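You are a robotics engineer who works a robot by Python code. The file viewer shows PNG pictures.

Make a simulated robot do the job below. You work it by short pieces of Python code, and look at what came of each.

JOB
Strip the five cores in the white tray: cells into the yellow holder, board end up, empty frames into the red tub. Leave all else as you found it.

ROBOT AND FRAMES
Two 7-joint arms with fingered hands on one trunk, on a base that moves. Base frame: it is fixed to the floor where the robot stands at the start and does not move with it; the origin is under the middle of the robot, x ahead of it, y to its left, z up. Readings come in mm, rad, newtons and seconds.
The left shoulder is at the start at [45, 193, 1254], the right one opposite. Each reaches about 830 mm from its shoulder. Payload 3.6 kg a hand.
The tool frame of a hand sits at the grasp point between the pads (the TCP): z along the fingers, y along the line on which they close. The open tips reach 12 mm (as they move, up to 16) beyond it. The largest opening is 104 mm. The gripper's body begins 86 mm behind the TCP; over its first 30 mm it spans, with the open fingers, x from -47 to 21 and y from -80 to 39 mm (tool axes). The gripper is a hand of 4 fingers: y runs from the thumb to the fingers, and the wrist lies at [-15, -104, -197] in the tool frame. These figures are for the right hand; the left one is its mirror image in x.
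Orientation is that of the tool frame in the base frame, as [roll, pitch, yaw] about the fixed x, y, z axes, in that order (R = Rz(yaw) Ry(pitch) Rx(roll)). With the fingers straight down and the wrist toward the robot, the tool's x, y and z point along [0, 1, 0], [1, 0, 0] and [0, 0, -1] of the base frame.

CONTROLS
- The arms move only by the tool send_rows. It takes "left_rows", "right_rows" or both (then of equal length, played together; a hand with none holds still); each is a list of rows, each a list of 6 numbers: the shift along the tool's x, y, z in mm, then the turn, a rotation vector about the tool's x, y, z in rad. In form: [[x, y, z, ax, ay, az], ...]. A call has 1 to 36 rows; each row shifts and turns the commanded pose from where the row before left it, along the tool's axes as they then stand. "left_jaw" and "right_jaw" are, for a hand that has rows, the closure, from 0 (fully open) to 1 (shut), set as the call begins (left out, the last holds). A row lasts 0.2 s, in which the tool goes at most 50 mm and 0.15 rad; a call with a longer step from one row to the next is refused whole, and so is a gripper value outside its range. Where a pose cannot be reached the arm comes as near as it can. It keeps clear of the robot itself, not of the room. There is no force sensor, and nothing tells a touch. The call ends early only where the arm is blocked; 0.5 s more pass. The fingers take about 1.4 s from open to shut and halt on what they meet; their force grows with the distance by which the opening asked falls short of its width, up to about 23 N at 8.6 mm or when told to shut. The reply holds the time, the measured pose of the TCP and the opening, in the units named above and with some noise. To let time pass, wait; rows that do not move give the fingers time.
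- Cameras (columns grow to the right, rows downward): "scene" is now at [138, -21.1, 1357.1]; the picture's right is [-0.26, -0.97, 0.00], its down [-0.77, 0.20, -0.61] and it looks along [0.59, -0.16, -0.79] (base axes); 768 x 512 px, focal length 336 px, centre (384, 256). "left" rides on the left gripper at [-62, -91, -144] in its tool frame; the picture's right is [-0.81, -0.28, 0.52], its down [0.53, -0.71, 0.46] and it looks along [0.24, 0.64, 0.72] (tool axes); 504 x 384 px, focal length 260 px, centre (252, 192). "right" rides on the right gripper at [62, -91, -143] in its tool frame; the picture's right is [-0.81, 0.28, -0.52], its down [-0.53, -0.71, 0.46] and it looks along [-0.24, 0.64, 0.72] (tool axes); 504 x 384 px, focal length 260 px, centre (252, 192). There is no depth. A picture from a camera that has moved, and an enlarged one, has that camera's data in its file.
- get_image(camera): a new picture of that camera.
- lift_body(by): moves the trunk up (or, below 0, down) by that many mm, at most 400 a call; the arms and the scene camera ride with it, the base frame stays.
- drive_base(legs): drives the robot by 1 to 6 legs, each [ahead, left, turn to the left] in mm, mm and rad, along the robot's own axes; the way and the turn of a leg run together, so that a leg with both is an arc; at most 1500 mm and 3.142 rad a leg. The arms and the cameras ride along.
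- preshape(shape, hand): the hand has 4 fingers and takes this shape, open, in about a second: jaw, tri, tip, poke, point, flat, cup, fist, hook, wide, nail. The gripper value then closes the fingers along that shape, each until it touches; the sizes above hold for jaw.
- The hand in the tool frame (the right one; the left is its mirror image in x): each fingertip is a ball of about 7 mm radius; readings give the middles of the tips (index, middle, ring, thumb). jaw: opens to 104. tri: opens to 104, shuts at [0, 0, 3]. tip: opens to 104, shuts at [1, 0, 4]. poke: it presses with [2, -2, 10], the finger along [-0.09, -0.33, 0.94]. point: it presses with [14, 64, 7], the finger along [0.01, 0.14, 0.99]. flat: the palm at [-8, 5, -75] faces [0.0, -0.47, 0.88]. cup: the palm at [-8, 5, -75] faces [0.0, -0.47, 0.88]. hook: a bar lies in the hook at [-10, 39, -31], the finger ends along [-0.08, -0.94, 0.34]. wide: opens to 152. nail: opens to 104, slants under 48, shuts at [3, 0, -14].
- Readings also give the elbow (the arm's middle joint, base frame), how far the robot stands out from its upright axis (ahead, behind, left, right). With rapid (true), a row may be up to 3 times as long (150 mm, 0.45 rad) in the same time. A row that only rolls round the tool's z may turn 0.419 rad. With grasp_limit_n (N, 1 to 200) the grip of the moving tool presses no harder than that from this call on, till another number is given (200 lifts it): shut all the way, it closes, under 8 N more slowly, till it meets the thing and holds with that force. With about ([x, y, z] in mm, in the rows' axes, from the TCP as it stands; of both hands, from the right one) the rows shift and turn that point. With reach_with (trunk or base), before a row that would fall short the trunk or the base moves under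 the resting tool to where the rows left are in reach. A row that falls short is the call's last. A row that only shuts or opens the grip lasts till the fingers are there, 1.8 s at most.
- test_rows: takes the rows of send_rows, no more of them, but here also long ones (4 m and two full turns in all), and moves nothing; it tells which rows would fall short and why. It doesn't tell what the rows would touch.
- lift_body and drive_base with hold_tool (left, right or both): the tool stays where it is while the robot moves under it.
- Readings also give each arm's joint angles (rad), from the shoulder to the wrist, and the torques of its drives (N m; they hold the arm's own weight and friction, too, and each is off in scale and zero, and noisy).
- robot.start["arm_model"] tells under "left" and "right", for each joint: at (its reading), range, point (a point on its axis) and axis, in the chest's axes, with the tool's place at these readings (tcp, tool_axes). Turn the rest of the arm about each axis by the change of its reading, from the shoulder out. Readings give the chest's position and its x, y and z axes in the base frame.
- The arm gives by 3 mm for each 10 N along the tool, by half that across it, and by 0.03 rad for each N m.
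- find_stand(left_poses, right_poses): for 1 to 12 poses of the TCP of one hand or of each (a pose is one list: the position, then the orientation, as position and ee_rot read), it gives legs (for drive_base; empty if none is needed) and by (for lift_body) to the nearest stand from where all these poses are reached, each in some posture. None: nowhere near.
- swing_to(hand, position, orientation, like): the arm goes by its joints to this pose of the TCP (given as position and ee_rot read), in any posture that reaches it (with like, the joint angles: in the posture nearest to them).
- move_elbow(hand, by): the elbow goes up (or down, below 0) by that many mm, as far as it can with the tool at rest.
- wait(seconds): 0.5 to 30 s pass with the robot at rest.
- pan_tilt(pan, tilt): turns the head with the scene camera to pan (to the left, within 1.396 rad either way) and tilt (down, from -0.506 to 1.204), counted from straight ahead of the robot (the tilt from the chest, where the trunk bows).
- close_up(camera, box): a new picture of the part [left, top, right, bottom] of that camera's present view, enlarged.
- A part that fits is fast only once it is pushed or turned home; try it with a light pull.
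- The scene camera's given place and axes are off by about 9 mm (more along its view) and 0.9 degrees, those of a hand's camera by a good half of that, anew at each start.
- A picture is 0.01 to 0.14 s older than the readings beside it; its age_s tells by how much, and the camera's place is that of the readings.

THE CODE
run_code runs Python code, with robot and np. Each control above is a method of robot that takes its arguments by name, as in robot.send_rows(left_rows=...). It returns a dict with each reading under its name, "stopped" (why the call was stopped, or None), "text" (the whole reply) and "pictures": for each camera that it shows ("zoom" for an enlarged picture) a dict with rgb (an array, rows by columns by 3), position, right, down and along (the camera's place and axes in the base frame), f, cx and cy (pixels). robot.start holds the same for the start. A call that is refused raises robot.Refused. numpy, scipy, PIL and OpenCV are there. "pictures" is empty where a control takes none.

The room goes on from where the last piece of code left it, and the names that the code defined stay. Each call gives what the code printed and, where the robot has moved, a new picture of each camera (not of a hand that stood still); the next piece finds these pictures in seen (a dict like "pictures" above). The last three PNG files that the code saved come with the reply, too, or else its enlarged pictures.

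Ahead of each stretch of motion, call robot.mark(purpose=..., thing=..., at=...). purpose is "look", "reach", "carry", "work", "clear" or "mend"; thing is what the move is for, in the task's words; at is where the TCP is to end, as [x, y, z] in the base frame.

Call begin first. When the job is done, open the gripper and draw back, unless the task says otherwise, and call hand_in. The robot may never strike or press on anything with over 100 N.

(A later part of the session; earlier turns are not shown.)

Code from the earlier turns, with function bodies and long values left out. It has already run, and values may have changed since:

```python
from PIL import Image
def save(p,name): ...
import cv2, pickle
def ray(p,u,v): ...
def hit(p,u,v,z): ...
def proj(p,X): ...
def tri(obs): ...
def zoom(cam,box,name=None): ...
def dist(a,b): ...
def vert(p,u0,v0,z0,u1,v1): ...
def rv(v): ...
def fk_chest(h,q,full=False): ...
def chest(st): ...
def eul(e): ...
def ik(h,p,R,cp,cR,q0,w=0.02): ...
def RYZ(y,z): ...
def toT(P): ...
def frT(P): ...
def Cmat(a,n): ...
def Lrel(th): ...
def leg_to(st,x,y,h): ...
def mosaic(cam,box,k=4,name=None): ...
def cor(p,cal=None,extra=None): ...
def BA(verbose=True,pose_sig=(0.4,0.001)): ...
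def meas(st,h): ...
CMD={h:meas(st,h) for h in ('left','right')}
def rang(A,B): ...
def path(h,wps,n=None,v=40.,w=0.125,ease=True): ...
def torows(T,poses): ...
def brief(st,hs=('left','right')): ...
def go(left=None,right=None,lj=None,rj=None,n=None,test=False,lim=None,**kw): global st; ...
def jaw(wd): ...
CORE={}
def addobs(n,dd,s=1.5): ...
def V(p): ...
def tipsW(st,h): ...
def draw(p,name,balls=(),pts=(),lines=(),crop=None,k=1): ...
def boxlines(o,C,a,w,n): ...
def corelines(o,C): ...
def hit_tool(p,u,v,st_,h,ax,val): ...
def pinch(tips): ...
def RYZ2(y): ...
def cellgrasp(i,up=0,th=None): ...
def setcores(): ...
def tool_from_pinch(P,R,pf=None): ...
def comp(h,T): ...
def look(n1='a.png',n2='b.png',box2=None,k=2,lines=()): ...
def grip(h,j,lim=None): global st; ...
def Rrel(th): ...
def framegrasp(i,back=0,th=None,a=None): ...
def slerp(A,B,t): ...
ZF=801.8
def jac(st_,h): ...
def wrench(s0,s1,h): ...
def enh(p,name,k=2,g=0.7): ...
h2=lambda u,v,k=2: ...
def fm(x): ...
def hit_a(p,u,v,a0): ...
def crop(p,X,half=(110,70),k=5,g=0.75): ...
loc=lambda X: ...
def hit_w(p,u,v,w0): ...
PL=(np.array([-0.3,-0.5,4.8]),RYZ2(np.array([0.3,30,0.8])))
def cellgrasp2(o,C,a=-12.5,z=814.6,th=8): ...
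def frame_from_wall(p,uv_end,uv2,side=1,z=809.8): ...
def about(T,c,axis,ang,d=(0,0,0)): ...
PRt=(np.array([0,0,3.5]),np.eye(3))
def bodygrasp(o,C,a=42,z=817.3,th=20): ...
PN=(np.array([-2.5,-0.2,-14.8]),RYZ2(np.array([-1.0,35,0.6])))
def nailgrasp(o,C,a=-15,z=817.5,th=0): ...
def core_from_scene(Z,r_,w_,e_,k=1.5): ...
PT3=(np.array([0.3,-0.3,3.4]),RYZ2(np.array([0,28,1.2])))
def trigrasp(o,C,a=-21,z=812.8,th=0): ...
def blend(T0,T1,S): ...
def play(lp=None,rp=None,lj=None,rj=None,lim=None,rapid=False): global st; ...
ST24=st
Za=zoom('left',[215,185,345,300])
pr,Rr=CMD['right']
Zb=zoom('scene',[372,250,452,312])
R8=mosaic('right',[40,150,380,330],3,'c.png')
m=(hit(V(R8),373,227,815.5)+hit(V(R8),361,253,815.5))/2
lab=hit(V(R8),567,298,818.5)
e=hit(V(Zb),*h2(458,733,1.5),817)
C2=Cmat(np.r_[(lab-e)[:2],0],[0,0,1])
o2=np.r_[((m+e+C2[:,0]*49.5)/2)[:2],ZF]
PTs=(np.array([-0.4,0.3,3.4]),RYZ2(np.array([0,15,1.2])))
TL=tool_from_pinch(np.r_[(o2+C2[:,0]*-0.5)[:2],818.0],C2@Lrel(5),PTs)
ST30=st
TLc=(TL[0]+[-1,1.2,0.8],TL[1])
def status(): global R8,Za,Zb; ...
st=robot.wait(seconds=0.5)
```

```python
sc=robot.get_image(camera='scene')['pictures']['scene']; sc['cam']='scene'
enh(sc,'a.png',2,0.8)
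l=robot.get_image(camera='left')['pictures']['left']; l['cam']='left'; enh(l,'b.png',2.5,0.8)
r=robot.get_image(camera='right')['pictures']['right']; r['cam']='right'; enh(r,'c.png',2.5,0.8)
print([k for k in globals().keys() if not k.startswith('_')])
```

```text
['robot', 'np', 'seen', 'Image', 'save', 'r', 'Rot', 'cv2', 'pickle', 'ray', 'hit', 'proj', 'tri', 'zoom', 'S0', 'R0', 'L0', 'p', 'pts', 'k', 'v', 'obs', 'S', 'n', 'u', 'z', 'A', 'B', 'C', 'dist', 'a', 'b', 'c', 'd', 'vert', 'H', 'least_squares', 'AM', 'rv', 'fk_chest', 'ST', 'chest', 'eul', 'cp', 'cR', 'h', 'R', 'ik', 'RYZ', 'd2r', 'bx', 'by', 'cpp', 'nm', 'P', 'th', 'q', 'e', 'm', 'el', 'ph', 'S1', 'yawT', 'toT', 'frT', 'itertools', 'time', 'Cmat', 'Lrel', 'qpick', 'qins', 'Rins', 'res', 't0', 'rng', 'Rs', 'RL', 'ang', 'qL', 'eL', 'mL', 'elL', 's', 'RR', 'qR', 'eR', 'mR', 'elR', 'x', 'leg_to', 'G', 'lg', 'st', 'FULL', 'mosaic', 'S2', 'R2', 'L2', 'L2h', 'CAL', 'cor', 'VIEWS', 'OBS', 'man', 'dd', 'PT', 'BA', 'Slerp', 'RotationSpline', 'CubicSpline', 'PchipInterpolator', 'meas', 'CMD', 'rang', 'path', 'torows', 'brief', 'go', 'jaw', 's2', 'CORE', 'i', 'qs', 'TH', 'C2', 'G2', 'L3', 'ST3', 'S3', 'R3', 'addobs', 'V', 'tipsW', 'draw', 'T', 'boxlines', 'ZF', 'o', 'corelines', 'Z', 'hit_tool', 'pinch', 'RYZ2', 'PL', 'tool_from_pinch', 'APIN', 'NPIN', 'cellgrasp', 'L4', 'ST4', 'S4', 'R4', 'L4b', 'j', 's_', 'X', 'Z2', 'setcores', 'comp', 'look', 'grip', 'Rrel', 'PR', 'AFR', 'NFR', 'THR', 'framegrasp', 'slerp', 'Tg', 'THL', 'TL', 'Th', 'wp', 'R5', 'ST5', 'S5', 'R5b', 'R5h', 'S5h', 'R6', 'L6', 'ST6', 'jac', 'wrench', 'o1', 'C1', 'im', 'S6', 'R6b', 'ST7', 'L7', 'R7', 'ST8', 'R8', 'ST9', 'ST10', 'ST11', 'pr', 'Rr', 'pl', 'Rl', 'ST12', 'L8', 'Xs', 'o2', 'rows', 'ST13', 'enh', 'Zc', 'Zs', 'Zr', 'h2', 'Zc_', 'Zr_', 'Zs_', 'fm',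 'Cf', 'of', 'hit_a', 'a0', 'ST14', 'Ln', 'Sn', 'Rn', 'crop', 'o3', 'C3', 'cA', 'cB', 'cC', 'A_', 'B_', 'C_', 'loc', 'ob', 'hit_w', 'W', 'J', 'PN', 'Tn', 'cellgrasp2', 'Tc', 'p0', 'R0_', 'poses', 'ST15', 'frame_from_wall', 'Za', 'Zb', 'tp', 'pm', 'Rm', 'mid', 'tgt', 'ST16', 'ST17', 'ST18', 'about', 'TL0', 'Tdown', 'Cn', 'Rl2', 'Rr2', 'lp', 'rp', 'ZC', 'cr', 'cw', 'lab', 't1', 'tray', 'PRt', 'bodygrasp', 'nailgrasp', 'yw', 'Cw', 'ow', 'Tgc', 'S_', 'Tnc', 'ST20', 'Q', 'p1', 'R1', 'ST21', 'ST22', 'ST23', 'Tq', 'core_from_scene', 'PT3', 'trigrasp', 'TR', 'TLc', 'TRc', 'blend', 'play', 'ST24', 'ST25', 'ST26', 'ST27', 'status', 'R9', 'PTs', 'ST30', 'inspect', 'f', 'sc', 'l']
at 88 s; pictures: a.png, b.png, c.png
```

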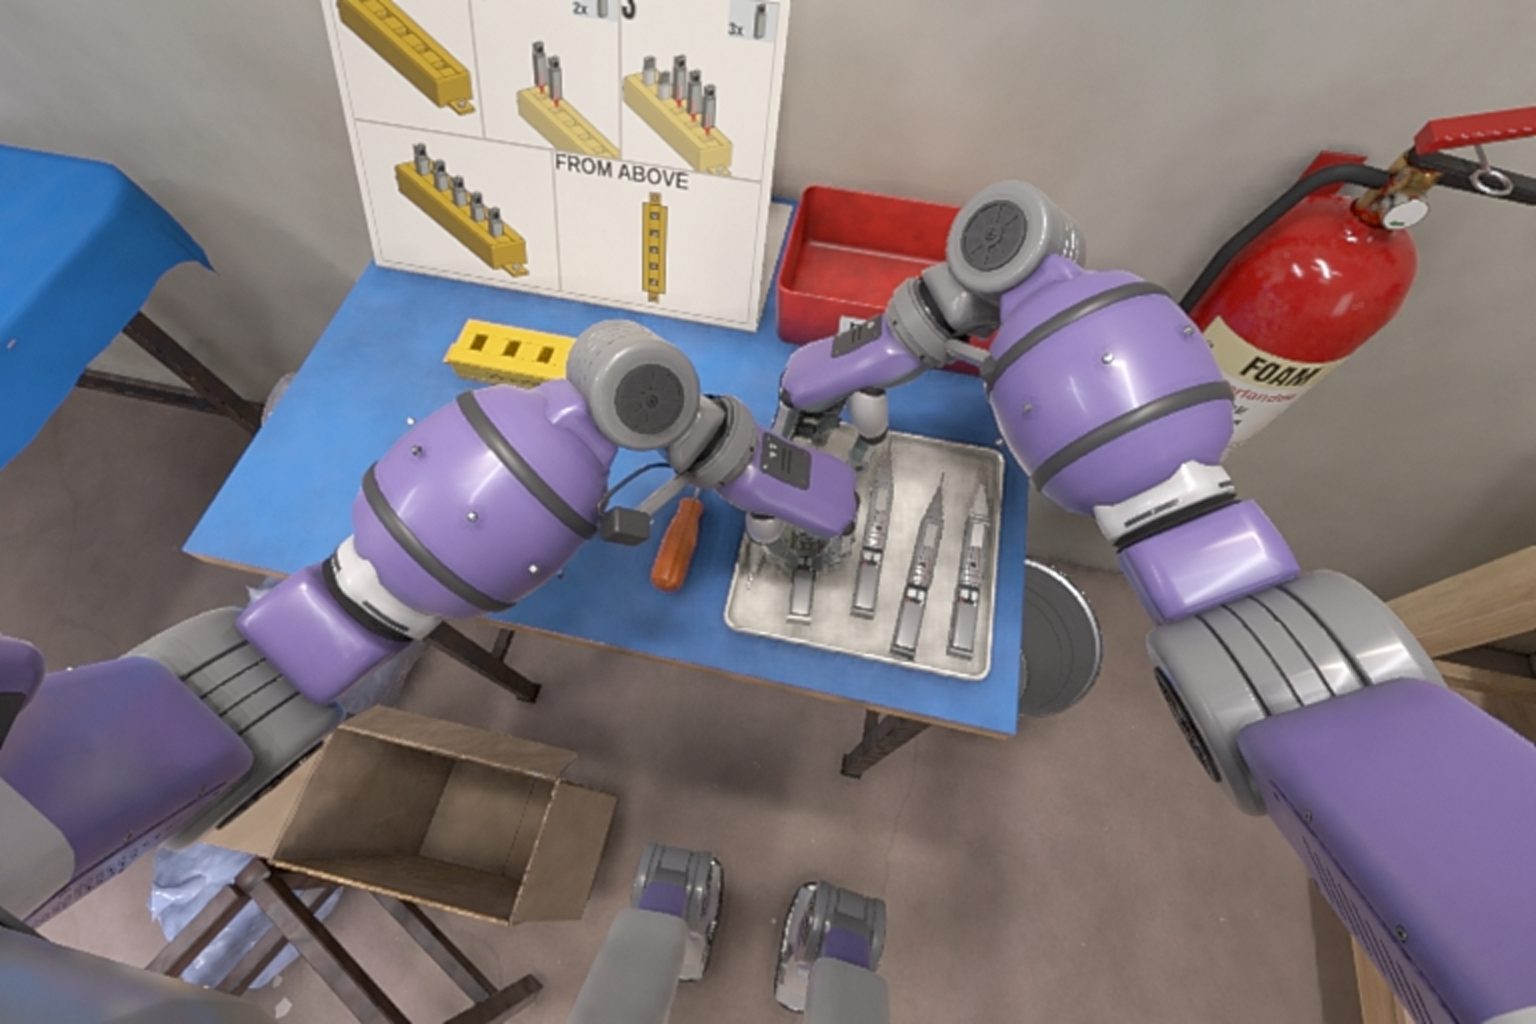

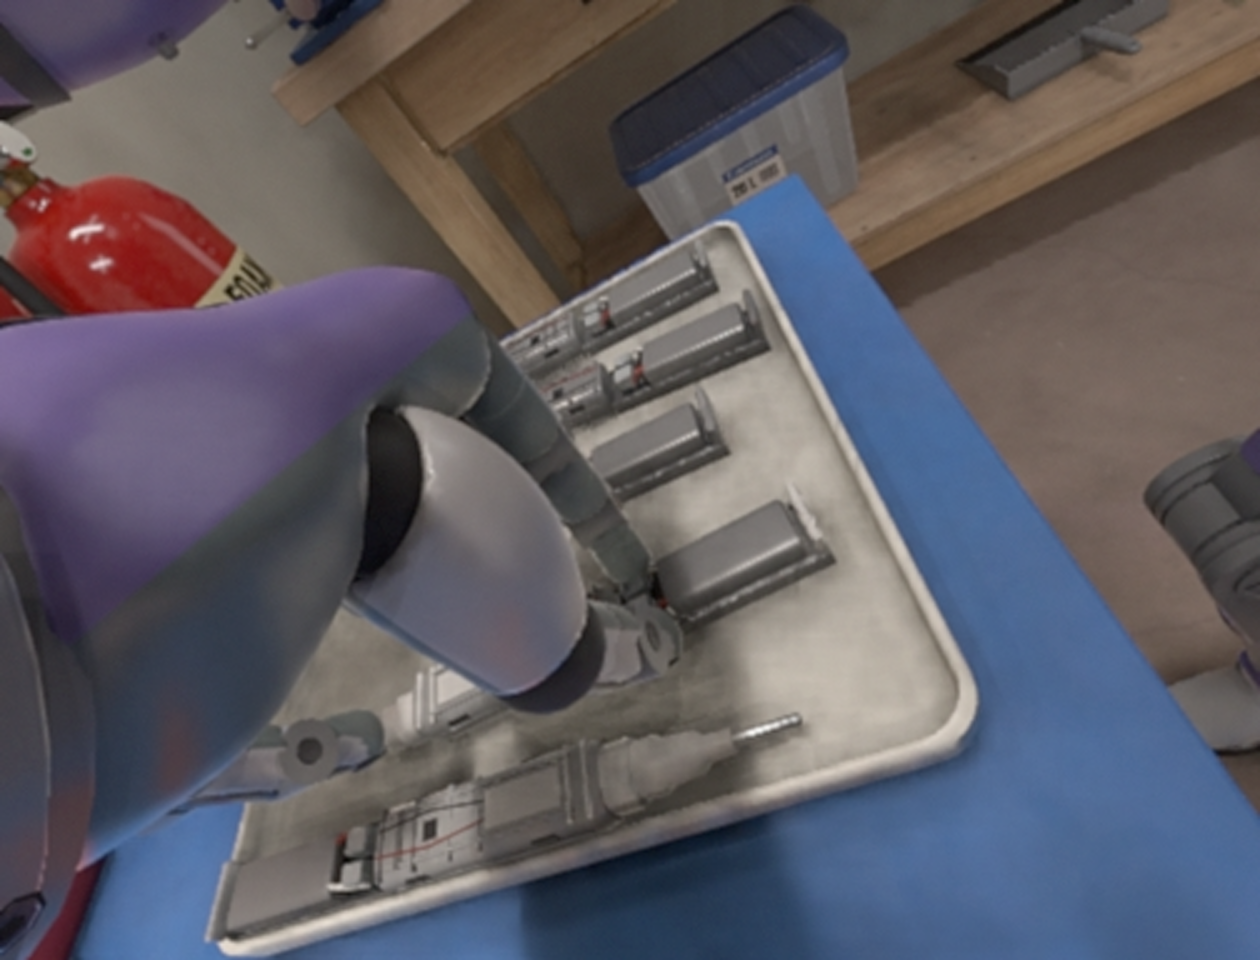

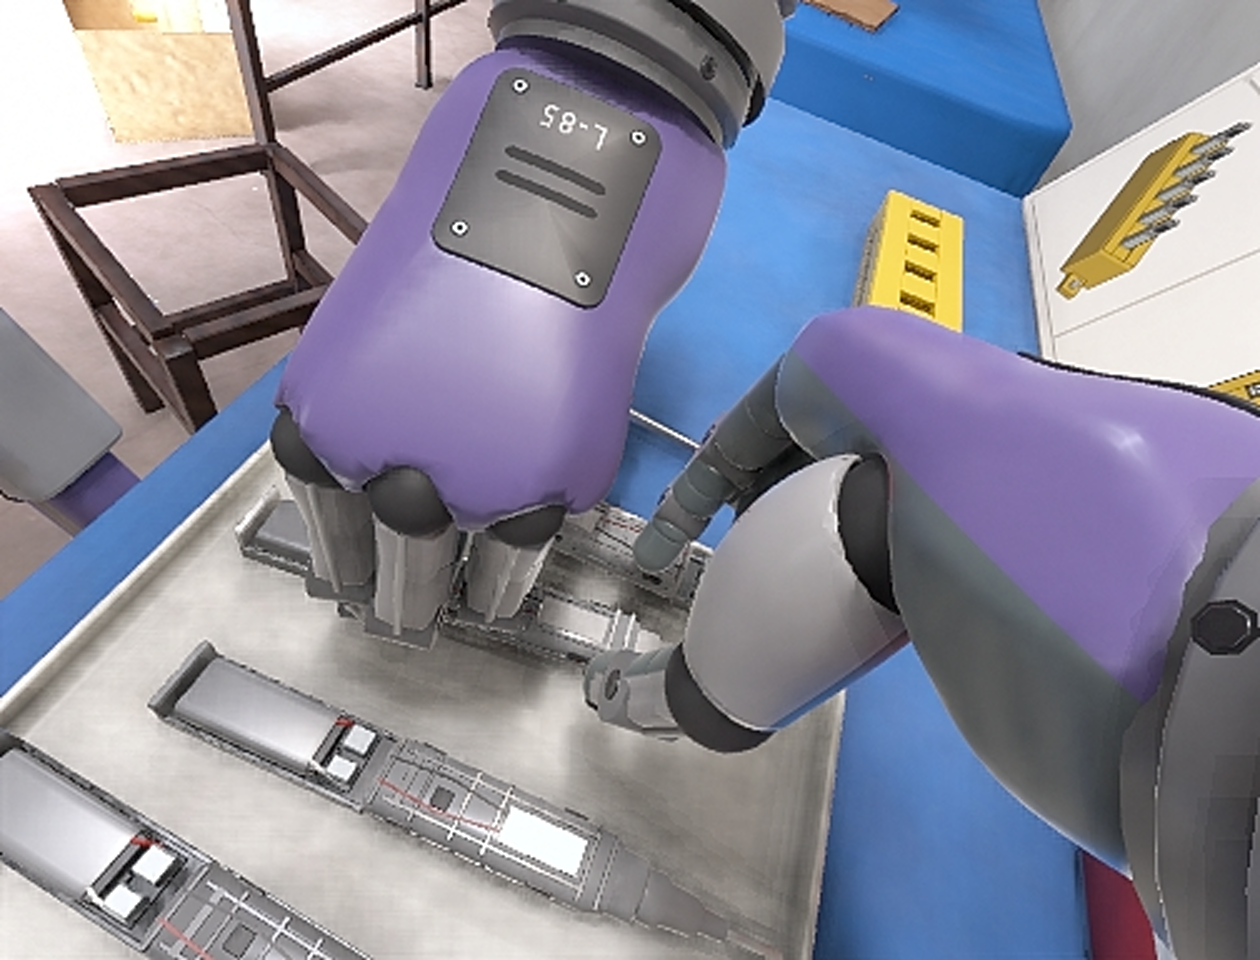

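```python
for i in range(3,31):
    s_=globals().get('ST%d'%i)
    if s_ is None: continue
    try:
        t=tipsW(s_,'left')[[0,3]]; tl=(t-o2)@C2
        print(i,s_['clock'],s_['left_shape'],'w',s_['left_gripper_width'],'z',t[:,2].round(1),'a,w',tl[:,:2].round(1).tolist(),'loc',np.array(s_['left_fingertips'])[[0,3]].tolist(),'F',wrench(ST30,s_,'left')[0].round(1),'| R',s_['right_shape'],s_['right_gripper_width'],np.round(s_['right_position'],1))
    except Exception as e: print(i,e)
Za=zoom('right',[50,245,176,341]); Za['cam']='right'; enh(Za,'a.png',2.5,0.9)
Zb=zoom('right',[20,310,104,374]); Zb['cam']='right'; enh(Zb,'b.png',2.5,0.9)
Zc=zoom('left',[80,305,180,381]); Zc['cam']='left'; enh(Zc,'c.png',2.5,0.7)
```

```text
3 8.0 tip w 32.8 z [892.1 893.2] a,w [[12.6, -26.0], [23.5, 19.3]] loc [[0.7, 22.9, 4.2], [0.0, -23.7, 3.3]] F [-2.2 -1.7 -5.8] | R jaw 103.8 [ 538.3 -226.   952.8]
4 9.3 tip w 29.8 z [837.6 836.3] a,w [[-13.8, -18.3], [-3.1, 23.1]] loc [[0.4, 20.6, 4.0], [0.5, -22.2, 3.4]] F [-1.9 -1.8 -5.5] | R jaw 103.8 [ 538.3 -225.9  952.8]
5 17.2 tip w 15.9 z [816.9 817.5] a,w [[-14.2, -10.4], [-6.3, 15.9]] loc [[-1.1, 13.0, 3.5], [-0.1, -14.4, 2.3]] F [-1.  -1.6 -4.5] | R tri 31.2 [633.6 -46.  860.1]
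6 18.5 tip w 16.0 z [817.  818.7] a,w [[-14.5, -10.6], [-7.4, 16.1]] loc [[-1.1, 13.0, 3.5], [-1.1, -14.6, 1.4]] F [-0.3 -0.7 -2.6] | R tri 31.3 [622.2 -42.5 821.7]
7 20.2 tip w 16.0 z [817.  818.7] a,w [[-14.3, -10.5], [-7.2, 16.2]] loc [[-1.1, 13.0, 3.5], [-1.1, -14.6, 1.4]] F [-0.9 -1.5 -4. ] | R tri 22.2 [621.2 -42.3 819. ]
8 21.2 tip w 16.0 z [817.  818.7] a,w [[-14.3, -10.5], [-7.2, 16.2]] loc [[-1.1, 13.0, 3.5], [-1.1, -14.6, 1.4]] F [-0.6 -1.2 -3.2] | R tri 20.0 [621.1 -42.3 818.7]
9 22.7 tip w 12.6 z [828.4 828.2] a,w [[-13.0, -8.6], [-5.9, 15.2]] loc [[-1.9, 12.2, 3.6], [-0.9, -12.6, 3.2]] F [ 2.1 -0.7 -7.8] | R tri 18.0 [621.1 -42.1 820.8]
10 23.9 tip w 12.1 z [831.8 831.8] a,w [[-14.3, -9.9], [-6.8, 13.6]] loc [[-1.1, 12.0, 4.5], [0.4, -12.6, 3.9]] F [  1.9  -1.1 -13.1] | R tri 18.0 [621.6 -42.  820.7]
11 25.0 tip w 12.1 z [838.2 838.1] a,w [[-13.4, -8.3], [-5.9, 15.2]] loc [[-1.1, 12.0, 4.5], [0.4, -12.6, 3.9]] F [  1.3  -0.7 -11.6] | R tri 18.2 [621.3 -41.5 817.3]
12 26.8 tip w 13.8 z [830.4 831. ] a,w [[-14.2, -10.2], [-7.5, 16.3]] loc [[-1.2, 13.3, 3.9], [-1.4, -14.0, 2.8]] F [-0.5 -2.  -3.4] | R tri 23.9 [624.1 -44.  840.7]
13 30.8 tip w 13.7 z [821.  820.7] a,w [[-13.9, -10.2], [-5.8, 14.8]] loc [[-1.2, 13.3, 3.9], [0.4, -12.9, 3.5]] F [ 0.3 -1.5 -4.1] | R tri 6.4 [622.9 -41.6 831.7]
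14 35.9 nail w 26.5 z [854.4 854. ] a,w [[-11.2, -15.7], [0.5, 23.7]] loc [[-3.1, 20.3, -14.5], [-1.6, -20.8, -15.1]] F [-0.9 -1.5 -3.6] | R tri 6.5 [622.8 -40.  827.7]
15 40.8 tip w 11.3 z [815.7 816.7] a,w [[-11.0, -5.9], [-3.5, 17.1]] loc [[-0.7, 9.3, 3.2], [0.0, -14.8, 1.6]] F [-1.  -1.4 -3.4] | R tri 5.2 [625.5 -41.9 827.5]
16 43.0 tip w 21.5 z [812.7 812.5] a,w [[-12.5, -11.9], [-1.4, 23.1]] loc [[-0.1, 17.7, 4.9], [-0.2, -18.9, 3.0]] F [ 0.5 -0.3  0.3] | R tri 5.5 [625.3 -41.7 827.6]
17 44.4 tip w 9.9 z [813.1 812.6] a,w [[-10.6, -4.3], [-1.5, 21.1]] loc [[-0.4, 9.6, 4.6], [0.5, -17.3, 3.3]] F [ 0.2 -0.7  2. ] | R tri 5.5 [625.1 -41.5 827.7]
18 46.0 tip w 8.0 z [828.1 827.8] a,w [[-9.2, -2.6], [-1.2, 19.2]] loc [[-0.6, 8.9, 3.7], [0.4, -14.3, 2.6]] F [ -0.2  -2.4 -11.8] | R tri 5.9 [625.8 -41.8 829.4]
20 57.9 nail w 25.4 z [842.6 841.7] a,w [[-23.2, -16.3], [-19.3, 23.9]] loc [[-2.5, 19.9, -14.7], [-1.6, -20.5, -14.4]] F [ 0.2 -0.8 -1.4] | R tip 17.5 [606.8 -37.2 820.2]
21 59.7 nail w 25.4 z [842.8 841.9] a,w [[-23.3, -16.5], [-19.4, 23.8]] loc [[-2.5, 19.9, -14.7], [-1.6, -20.5, -14.4]] F [-0.1 -0.  -0.1] | R tip 15.1 [597.6 -26.3 820.3]
22 65.6 nail w 23.9 z [822. 820.] a,w [[-21.4, -15.8], [-19.7, 24.2]] loc [[-3.2, 17.8, -13.4], [-2.1, -22.2, -15.6]] F [ 0.  -0.2 -0.4] | R tip 15.4 [597.5 -27.5 818.6]
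23 67.0 nail w 9.0 z [821.6 820.6] a,w [[-20.9, -7.8], [-20.0, 17.5]] loc [[-3.7, 9.4, -12.2], [-3.2, -15.9, -13.8]] F [1.1 1.4 1. ] | R tip 15.3 [597.4 -27.5 818.6]
24 72.0 tri w 96.9 z [834.3 834.1] a,w [[-31.6, -54.6], [-15.5, 57.8]] loc [[-7.3, 56.0, 2.7], [-0.5, -57.3, 3.2]] F [-0.2 -0.8 -1.5] | R tip 23.4 [596.5 -27.3 837.3]
25 74.3 tri w 21.4 z [812.6 813.6] a,w [[-38.9, -15.0], [-28.2, 21.5]] loc [[-7.7, 19.1, 5.7], [-0.1, -18.1, 3.2]] F [-0.  -0.8  0.9] | R tip 4.8 [596.3 -25.4 828.9]
26 76.0 tri w 25.0 z [815.8 814.3] a,w [[-38.3, -13.9], [-27.2, 24.4]] loc [[-7.7, 19.2, 3.9], [0.1, -19.9, 3.8]] F [ 0.2 -0.4 -0.6] | R tip 7.8 [597.6 -25.  827.1]
27 77.0 tri w 14.8 z [814.1 815.7] a,w [[-39.6, -8.1], [-28.3, 18.3]] loc [[-8.6, 12.8, 4.7], [0.4, -14.3, 1.9]] F [-0.4 -0.6 -0.3] | R tip 7.2 [598.  -25.  827.4]
30 84.7 tip w 98.9 z [839.5 834.2] a,w [[-35.6, -56.2], [-25.7, 61.2]] loc [[-0.7, 58.9, 2.1], [-0.1, -59.0, 2.2]] F [0. 0. 0.] | R tip 26.9 [632.6 -32.2 846.9]
at 88 s; pictures: a.png, b.png, c.png
```

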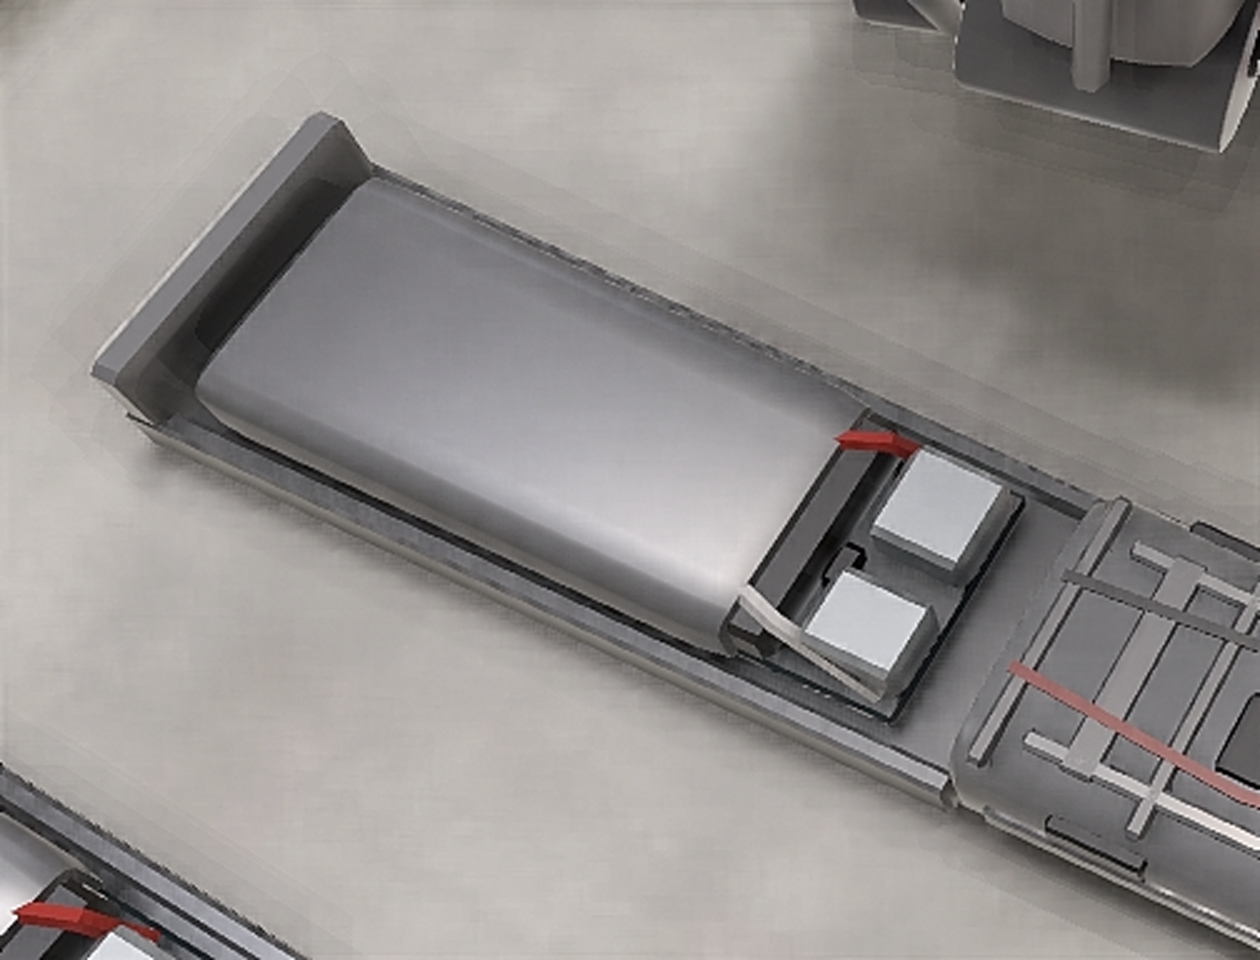

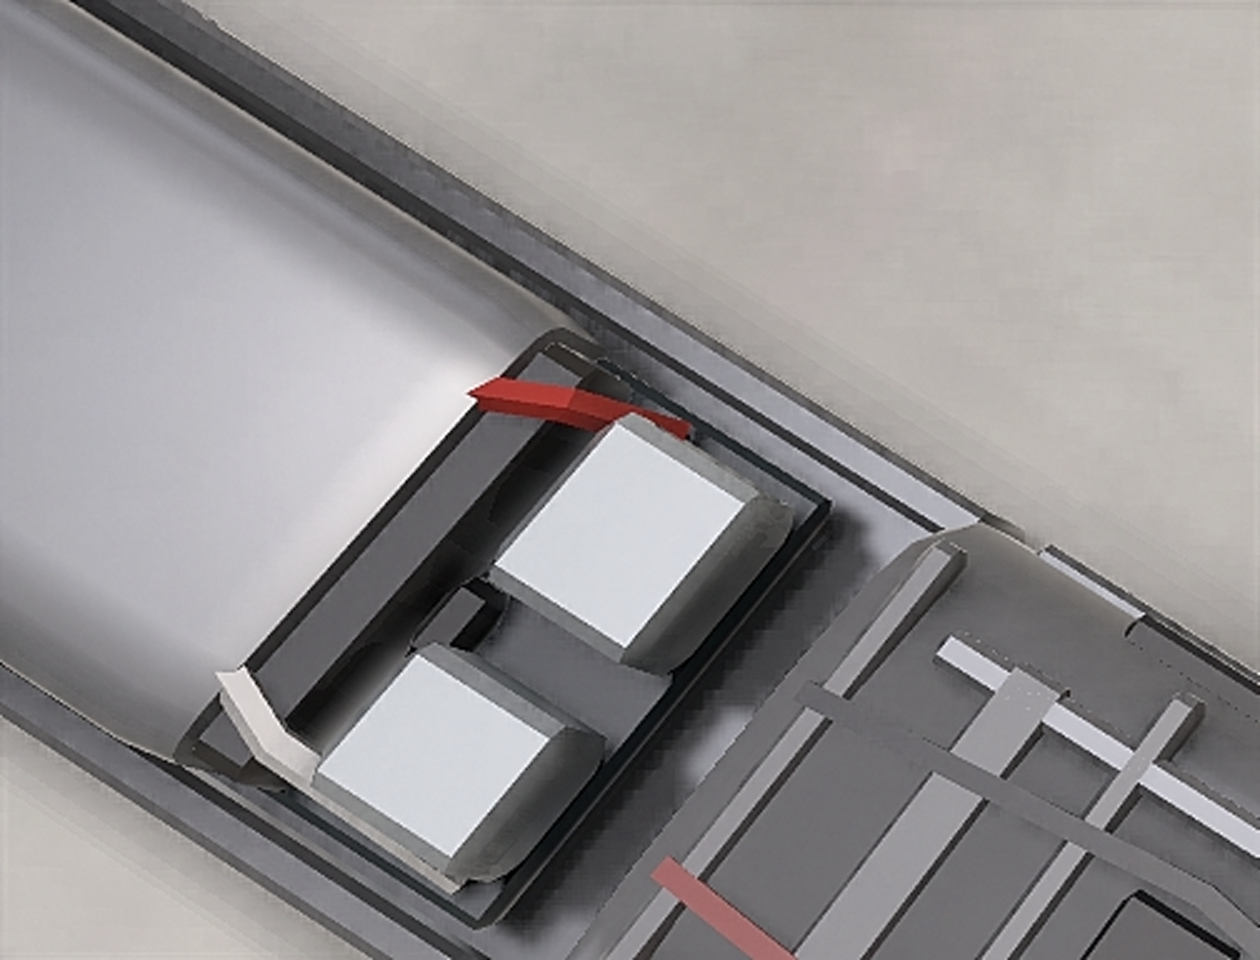

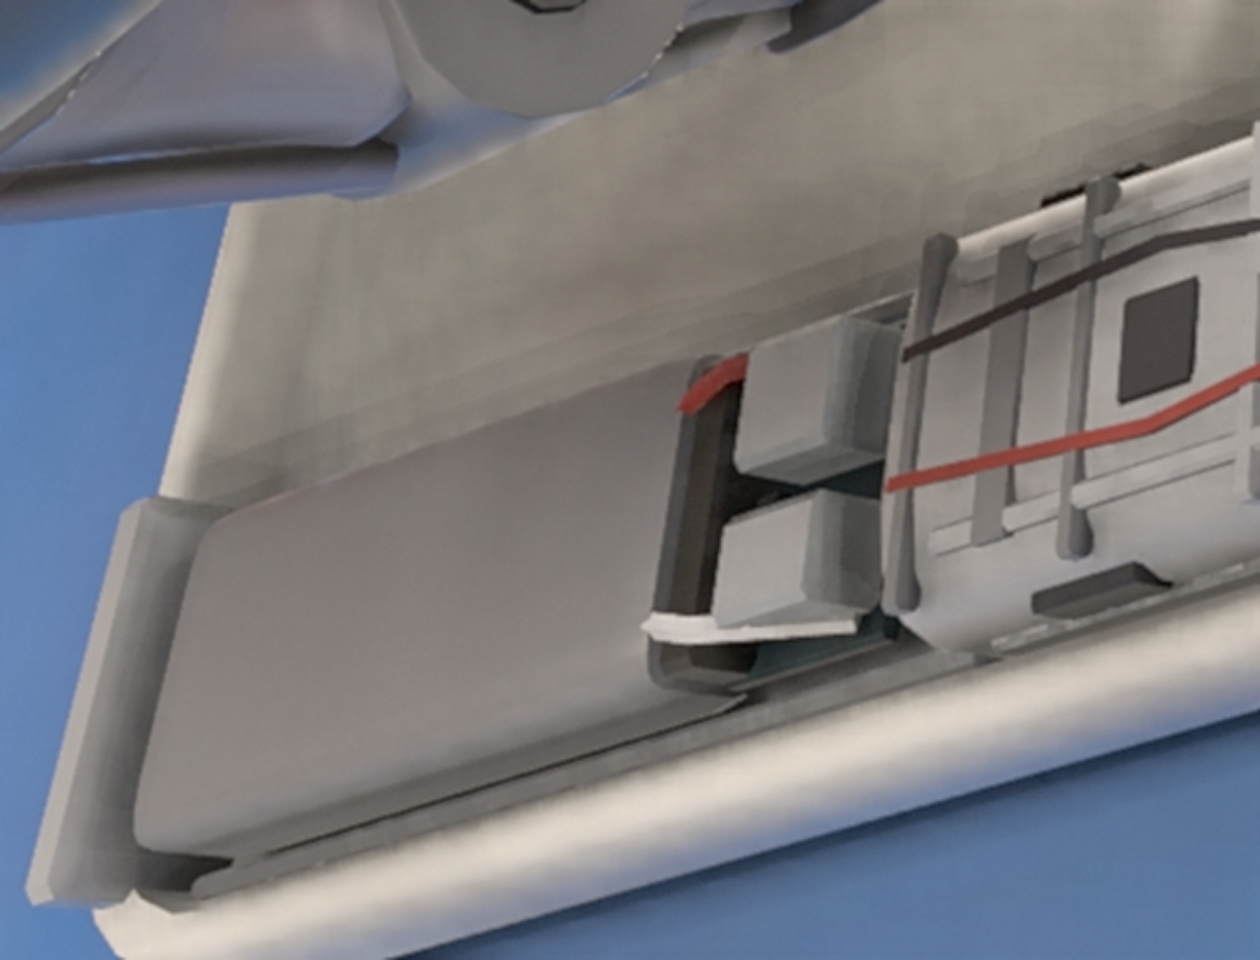

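```python
print(PL,PTs,PRt,PT3,PN)
def tipover(cam,h,box,name,k=2.5,g=0.7,s_=None):
    s_=s_ or st
    Z=zoom(cam,box); Z['cam']=cam; Vc=V(Z)
    im=(255*(Z['rgb']/255.)**g).astype(np.uint8); im=cv2.resize(im,None,fx=k,fy=k,interpolation=cv2.INTER_CUBIC)
    for t in tipsW(s_,h)[[0,3]]:
        u=np.array(proj(Vc,t)[:2])*k; d=(t-np.array(Vc['position']))@np.array(Vc['along'])
        cv2.circle(im,(int(u[0]),int(u[1])),int(7*Z['f']/d*k),(255,255,0),1); cv2.circle(im,(int(u[0]),int(u[1])),3,(255,0,0),-1)
    Image.fromarray(im).save(name); return Z
Zr=tipover('right','right',[205,205,331,301],'a.png')
Zl=tipover('left','left',[215,200,320,280],'b.png')
```

```text
(array([-0.3, -0.5,  4.8]), array([[ 1.  ,  0.01, -0.  ],
       [-0.01,  1.  , -0.03],
       [ 0.  ,  0.03,  1.  ]])) (array([-0.4,  0.3,  3.4]), array([[ 1.  ,  0.  ,  0.  ],
       [ 0.  ,  1.  , -0.08],
       [-0.  ,  0.08,  1.  ]])) (array([0. , 0. , 3.5]), array([[1., 0., 0.],
       [0., 1., 0.],
       [0., 0., 1.]])) (array([ 0.3, -0.3,  3.4]), array([[ 1.  ,  0.  ,  0.  ],
       [ 0.  ,  1.  , -0.04],
       [-0.  ,  0.04,  1.  ]])) (array([ -2.5,  -0.2, -14.8]), array([[ 1.  , -0.03,  0.  ],
       [ 0.03,  1.  , -0.02],
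       [ 0.  ,  0.02,  1.  ]]))
at 88 s; pictures: a.png, b.png
```

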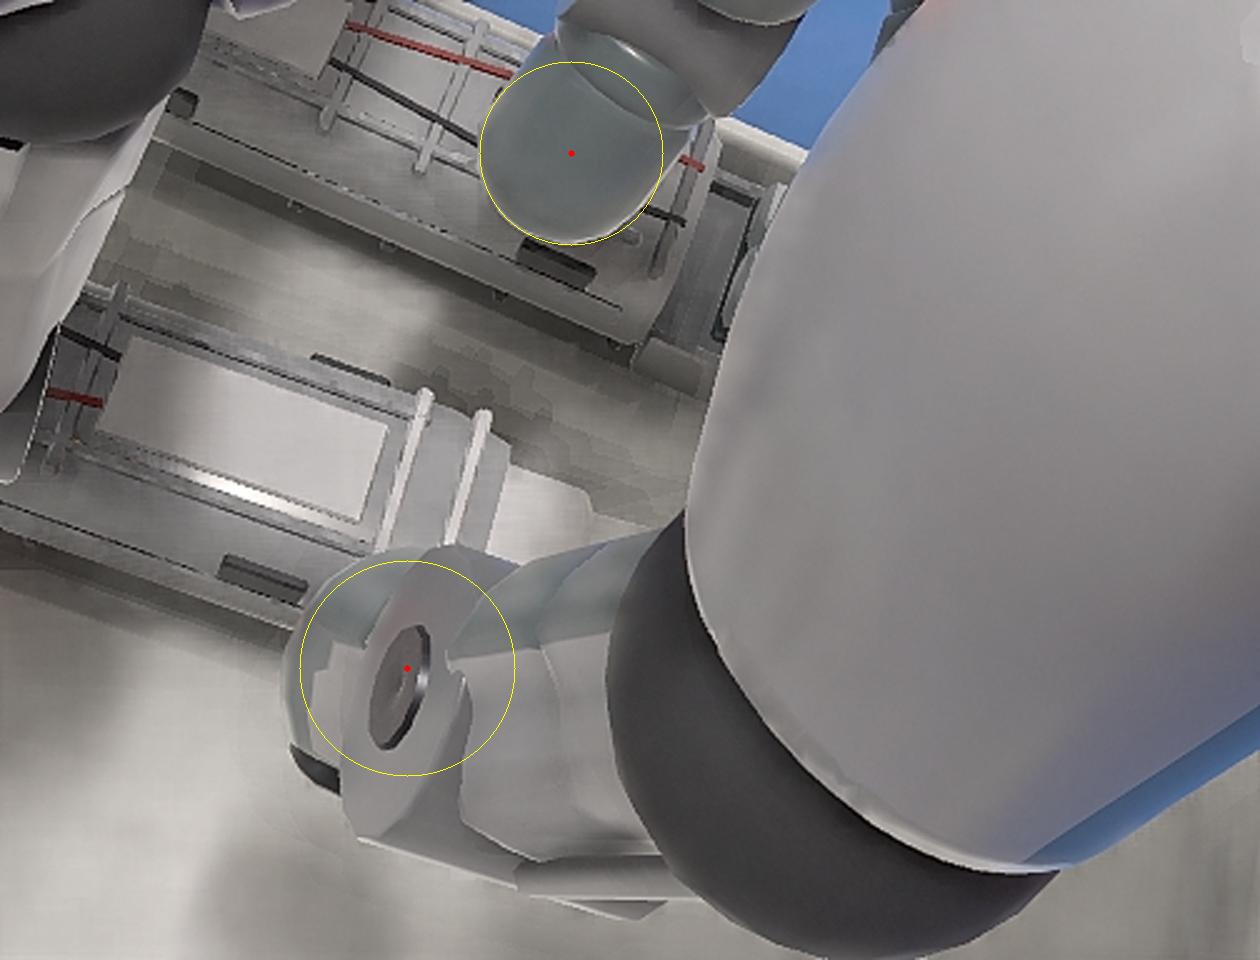

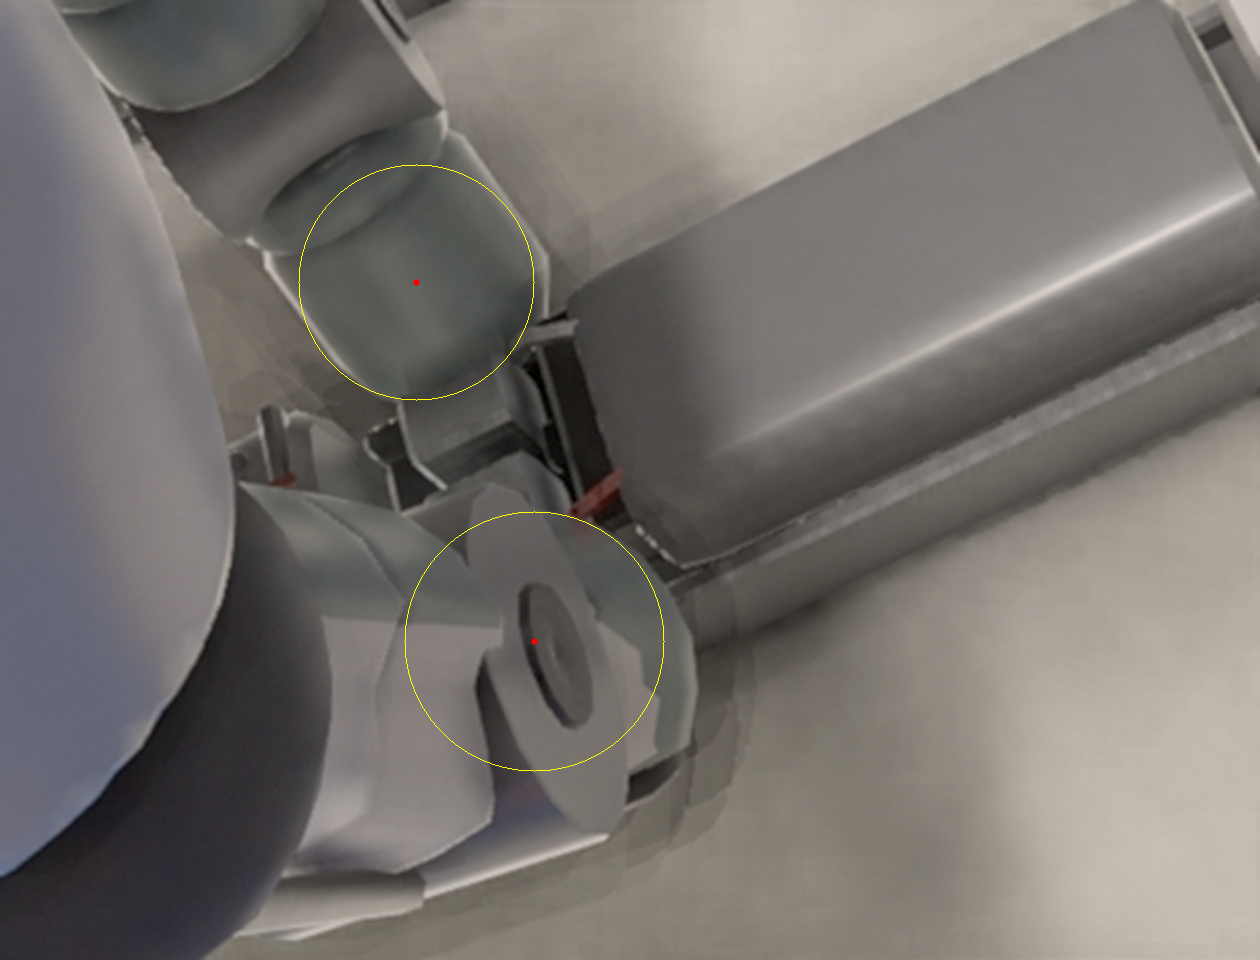

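```python
print(o2,C2, CMD['left'][0],CMD['right'][0])
print(((tipsW(st,'left')[[0,3]]-o2)@C2).round(1), ((tipsW(st,'right')[[0,3]]-o2)@C2).round(1))
TL=cellgrasp2(o2,C2,-3,814.2,-20); TR=bodygrasp(o2,C2,35,829,22); TRp=bodygrasp(o2,C2,35,809,22)
print(TL[0],TR[0])
go(left=[TL],right=[TR],test=True)
go(right=[TR,TRp],test=True)
print([ (j['range']) for j in robot.start['arm_model']['right']['joints']] if 'joints' in robot.start['arm_model']['right'] else robot.start['arm_model']['right'])
```

```text
[562.08 -21.47 801.8 ] [[ 0.99  0.11  0.  ]
 [-0.11  0.99  0.  ]
 [ 0.   -0.    1.  ]] [561.33 -19.73 822.12] [631.94 -33.09 847.42]
[[ -0.8 -10.9  15.9]
 [ -1.   14.   14.8]] [[ 71.6  18.3  41.7]
 [ 68.3 -24.7  43.2]]
[557.7  -21.37 818.82] [598.18 -25.4  832.25]
6 rows every row is in reach
left fingertips at the last pose, as now bent (base frame): [[558.0, -33.0, 814.0], [550.0, -17.0, 869.0], [563.0, -14.0, 882.0], [561.0, -9.0, 815.0]]
right fingertips at the last pose, as now bent (base frame): [[600.0, -4.0, 828.0], [623.0, -32.0, 873.0], [642.0, -37.0, 875.0], [595.0, -47.0, 829.0]]
3 rows every row is in reach
right fingertips at the last pose, as now bent (base frame): [[600.0, -4.0, 808.0], [623.0, -32.0, 853.0], [642.0, -37.0, 855.0], [595.0, -47.0, 809.0]]
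{'at': [0.33667, 0.26599, -0.09215, 2.48081, 0.15952, -1.80554, 0.27279], 'range': [[-1.15192, 2.96706], [-0.40143, 2.56563], [-2.56563, 2.56563], [0.03491, 2.51327], [-2.86234, 2.86234], [-2.00713, 2.00713], [-3.00197, 3.00197]], 'point': [[20.0, -124.6, 0.0], [20.0, -192.6, 0.0], [49.8, -217.2, -85.2], [147.1, -272.0, -275.2], [205.0, -250.5, -200.9], [269.7, -199.2, -23.3], [315.3, -199.2, -54.0]], 'axis': [[0.0, -1.0, 0.0], [-0.9439, 0.0, -0.3303], [0.3187, -0.2628, -0.9107], [0.0005, -0.9607, 0.2774], [0.3301, 0.262, 0.9069], [0.1505, -0.963, 0.2235], [0.8295, 0.0, -0.5585]], 'slides': [False, False, False, False, False, False, False], 'tcp': [432.8, -184.2, -175.6], 'tool_axes': [[0.0, 1.0, 0.0], [0.9452, 0.0, 0.3264], [0.3264, 0.0, -0.9452]]}
at 88 s; pictures: scene
```

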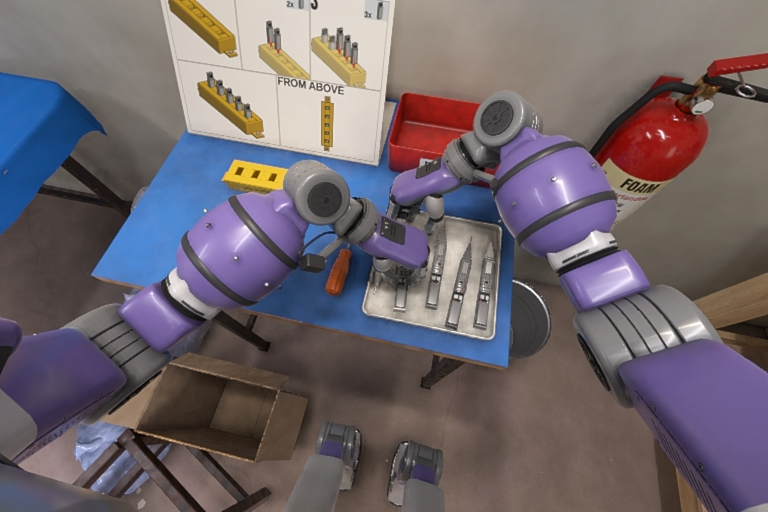

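```python
o2=o2+C2@np.array([0,1.0,0])
TL=comp('left',cellgrasp2(o2,C2,-3,814.4,-20)); TR=comp('right',bodygrasp(o2,C2,35,828.5,22))
robot.mark(purpose='reach',thing='cell of core 2 (left) and its frame (right)',at=[float(x) for x in TL[0]])
lp=blend(CMD['left'],TL,[(0,0),(0.12,0),(0.38,0),(0.64,0.1),(0.88,0.4),(1,0.8),(1,1)])
rp=blend(CMD['right'],TR,[(0,0),(0.05,0),(0.25,0.05),(0.5,0.2),(0.78,0.5),(0.95,0.85),(1,1)])
play(lp,rp,lj=jaw(23),rj=jaw(4))
ST31=st
print(((tipsW(st,'left')[[0,3]]-o2)@C2).round(1), ((tipsW(st,'right')[[0,3]]-o2)@C2).round(1))
status()
```

```text
t 91.3 stopped None
left [558.3 -20.2 817.4] err [ 0.66 -1.19 -2.84] [0.05 0.11 0.14] w 24.3 q [ 0.35  0.47 -0.65  2.11  0.57 -1.08 -0.79] tq [ 6.97  1.14  3.86  6.83  0.37  0.54 -0.17]
right [597.7 -24.6 831.9] err [ 0.08  0.8  -0.26] [-0.11 -0.05  0.3 ] w 4.7 q [ 0.94  0.14 -0.7   1.26  1.22 -1.64 -0.92] tq [10.82 -2.93  3.69  4.24  0.77 -0.06 -0.03]
[[ -2.6 -18.1  11.9]
 [ -1.9  19.1  12.4]] [[33.   8.2 26.1]
 [34.5 -9.7 26.8]]
[[557.67 -38.24 813.67]
 [562.39  -1.33 814.22]] [[0.2, 17.9, 4.4], [9.0, -4.1, -47.3], [24.5, -7.1, -54.9], [0.6, -19.3, 3.2]] L [ 0.    0.09 -0.52]
at 91 s; pictures: scene, right, left, a.png, b.png, c.png
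```

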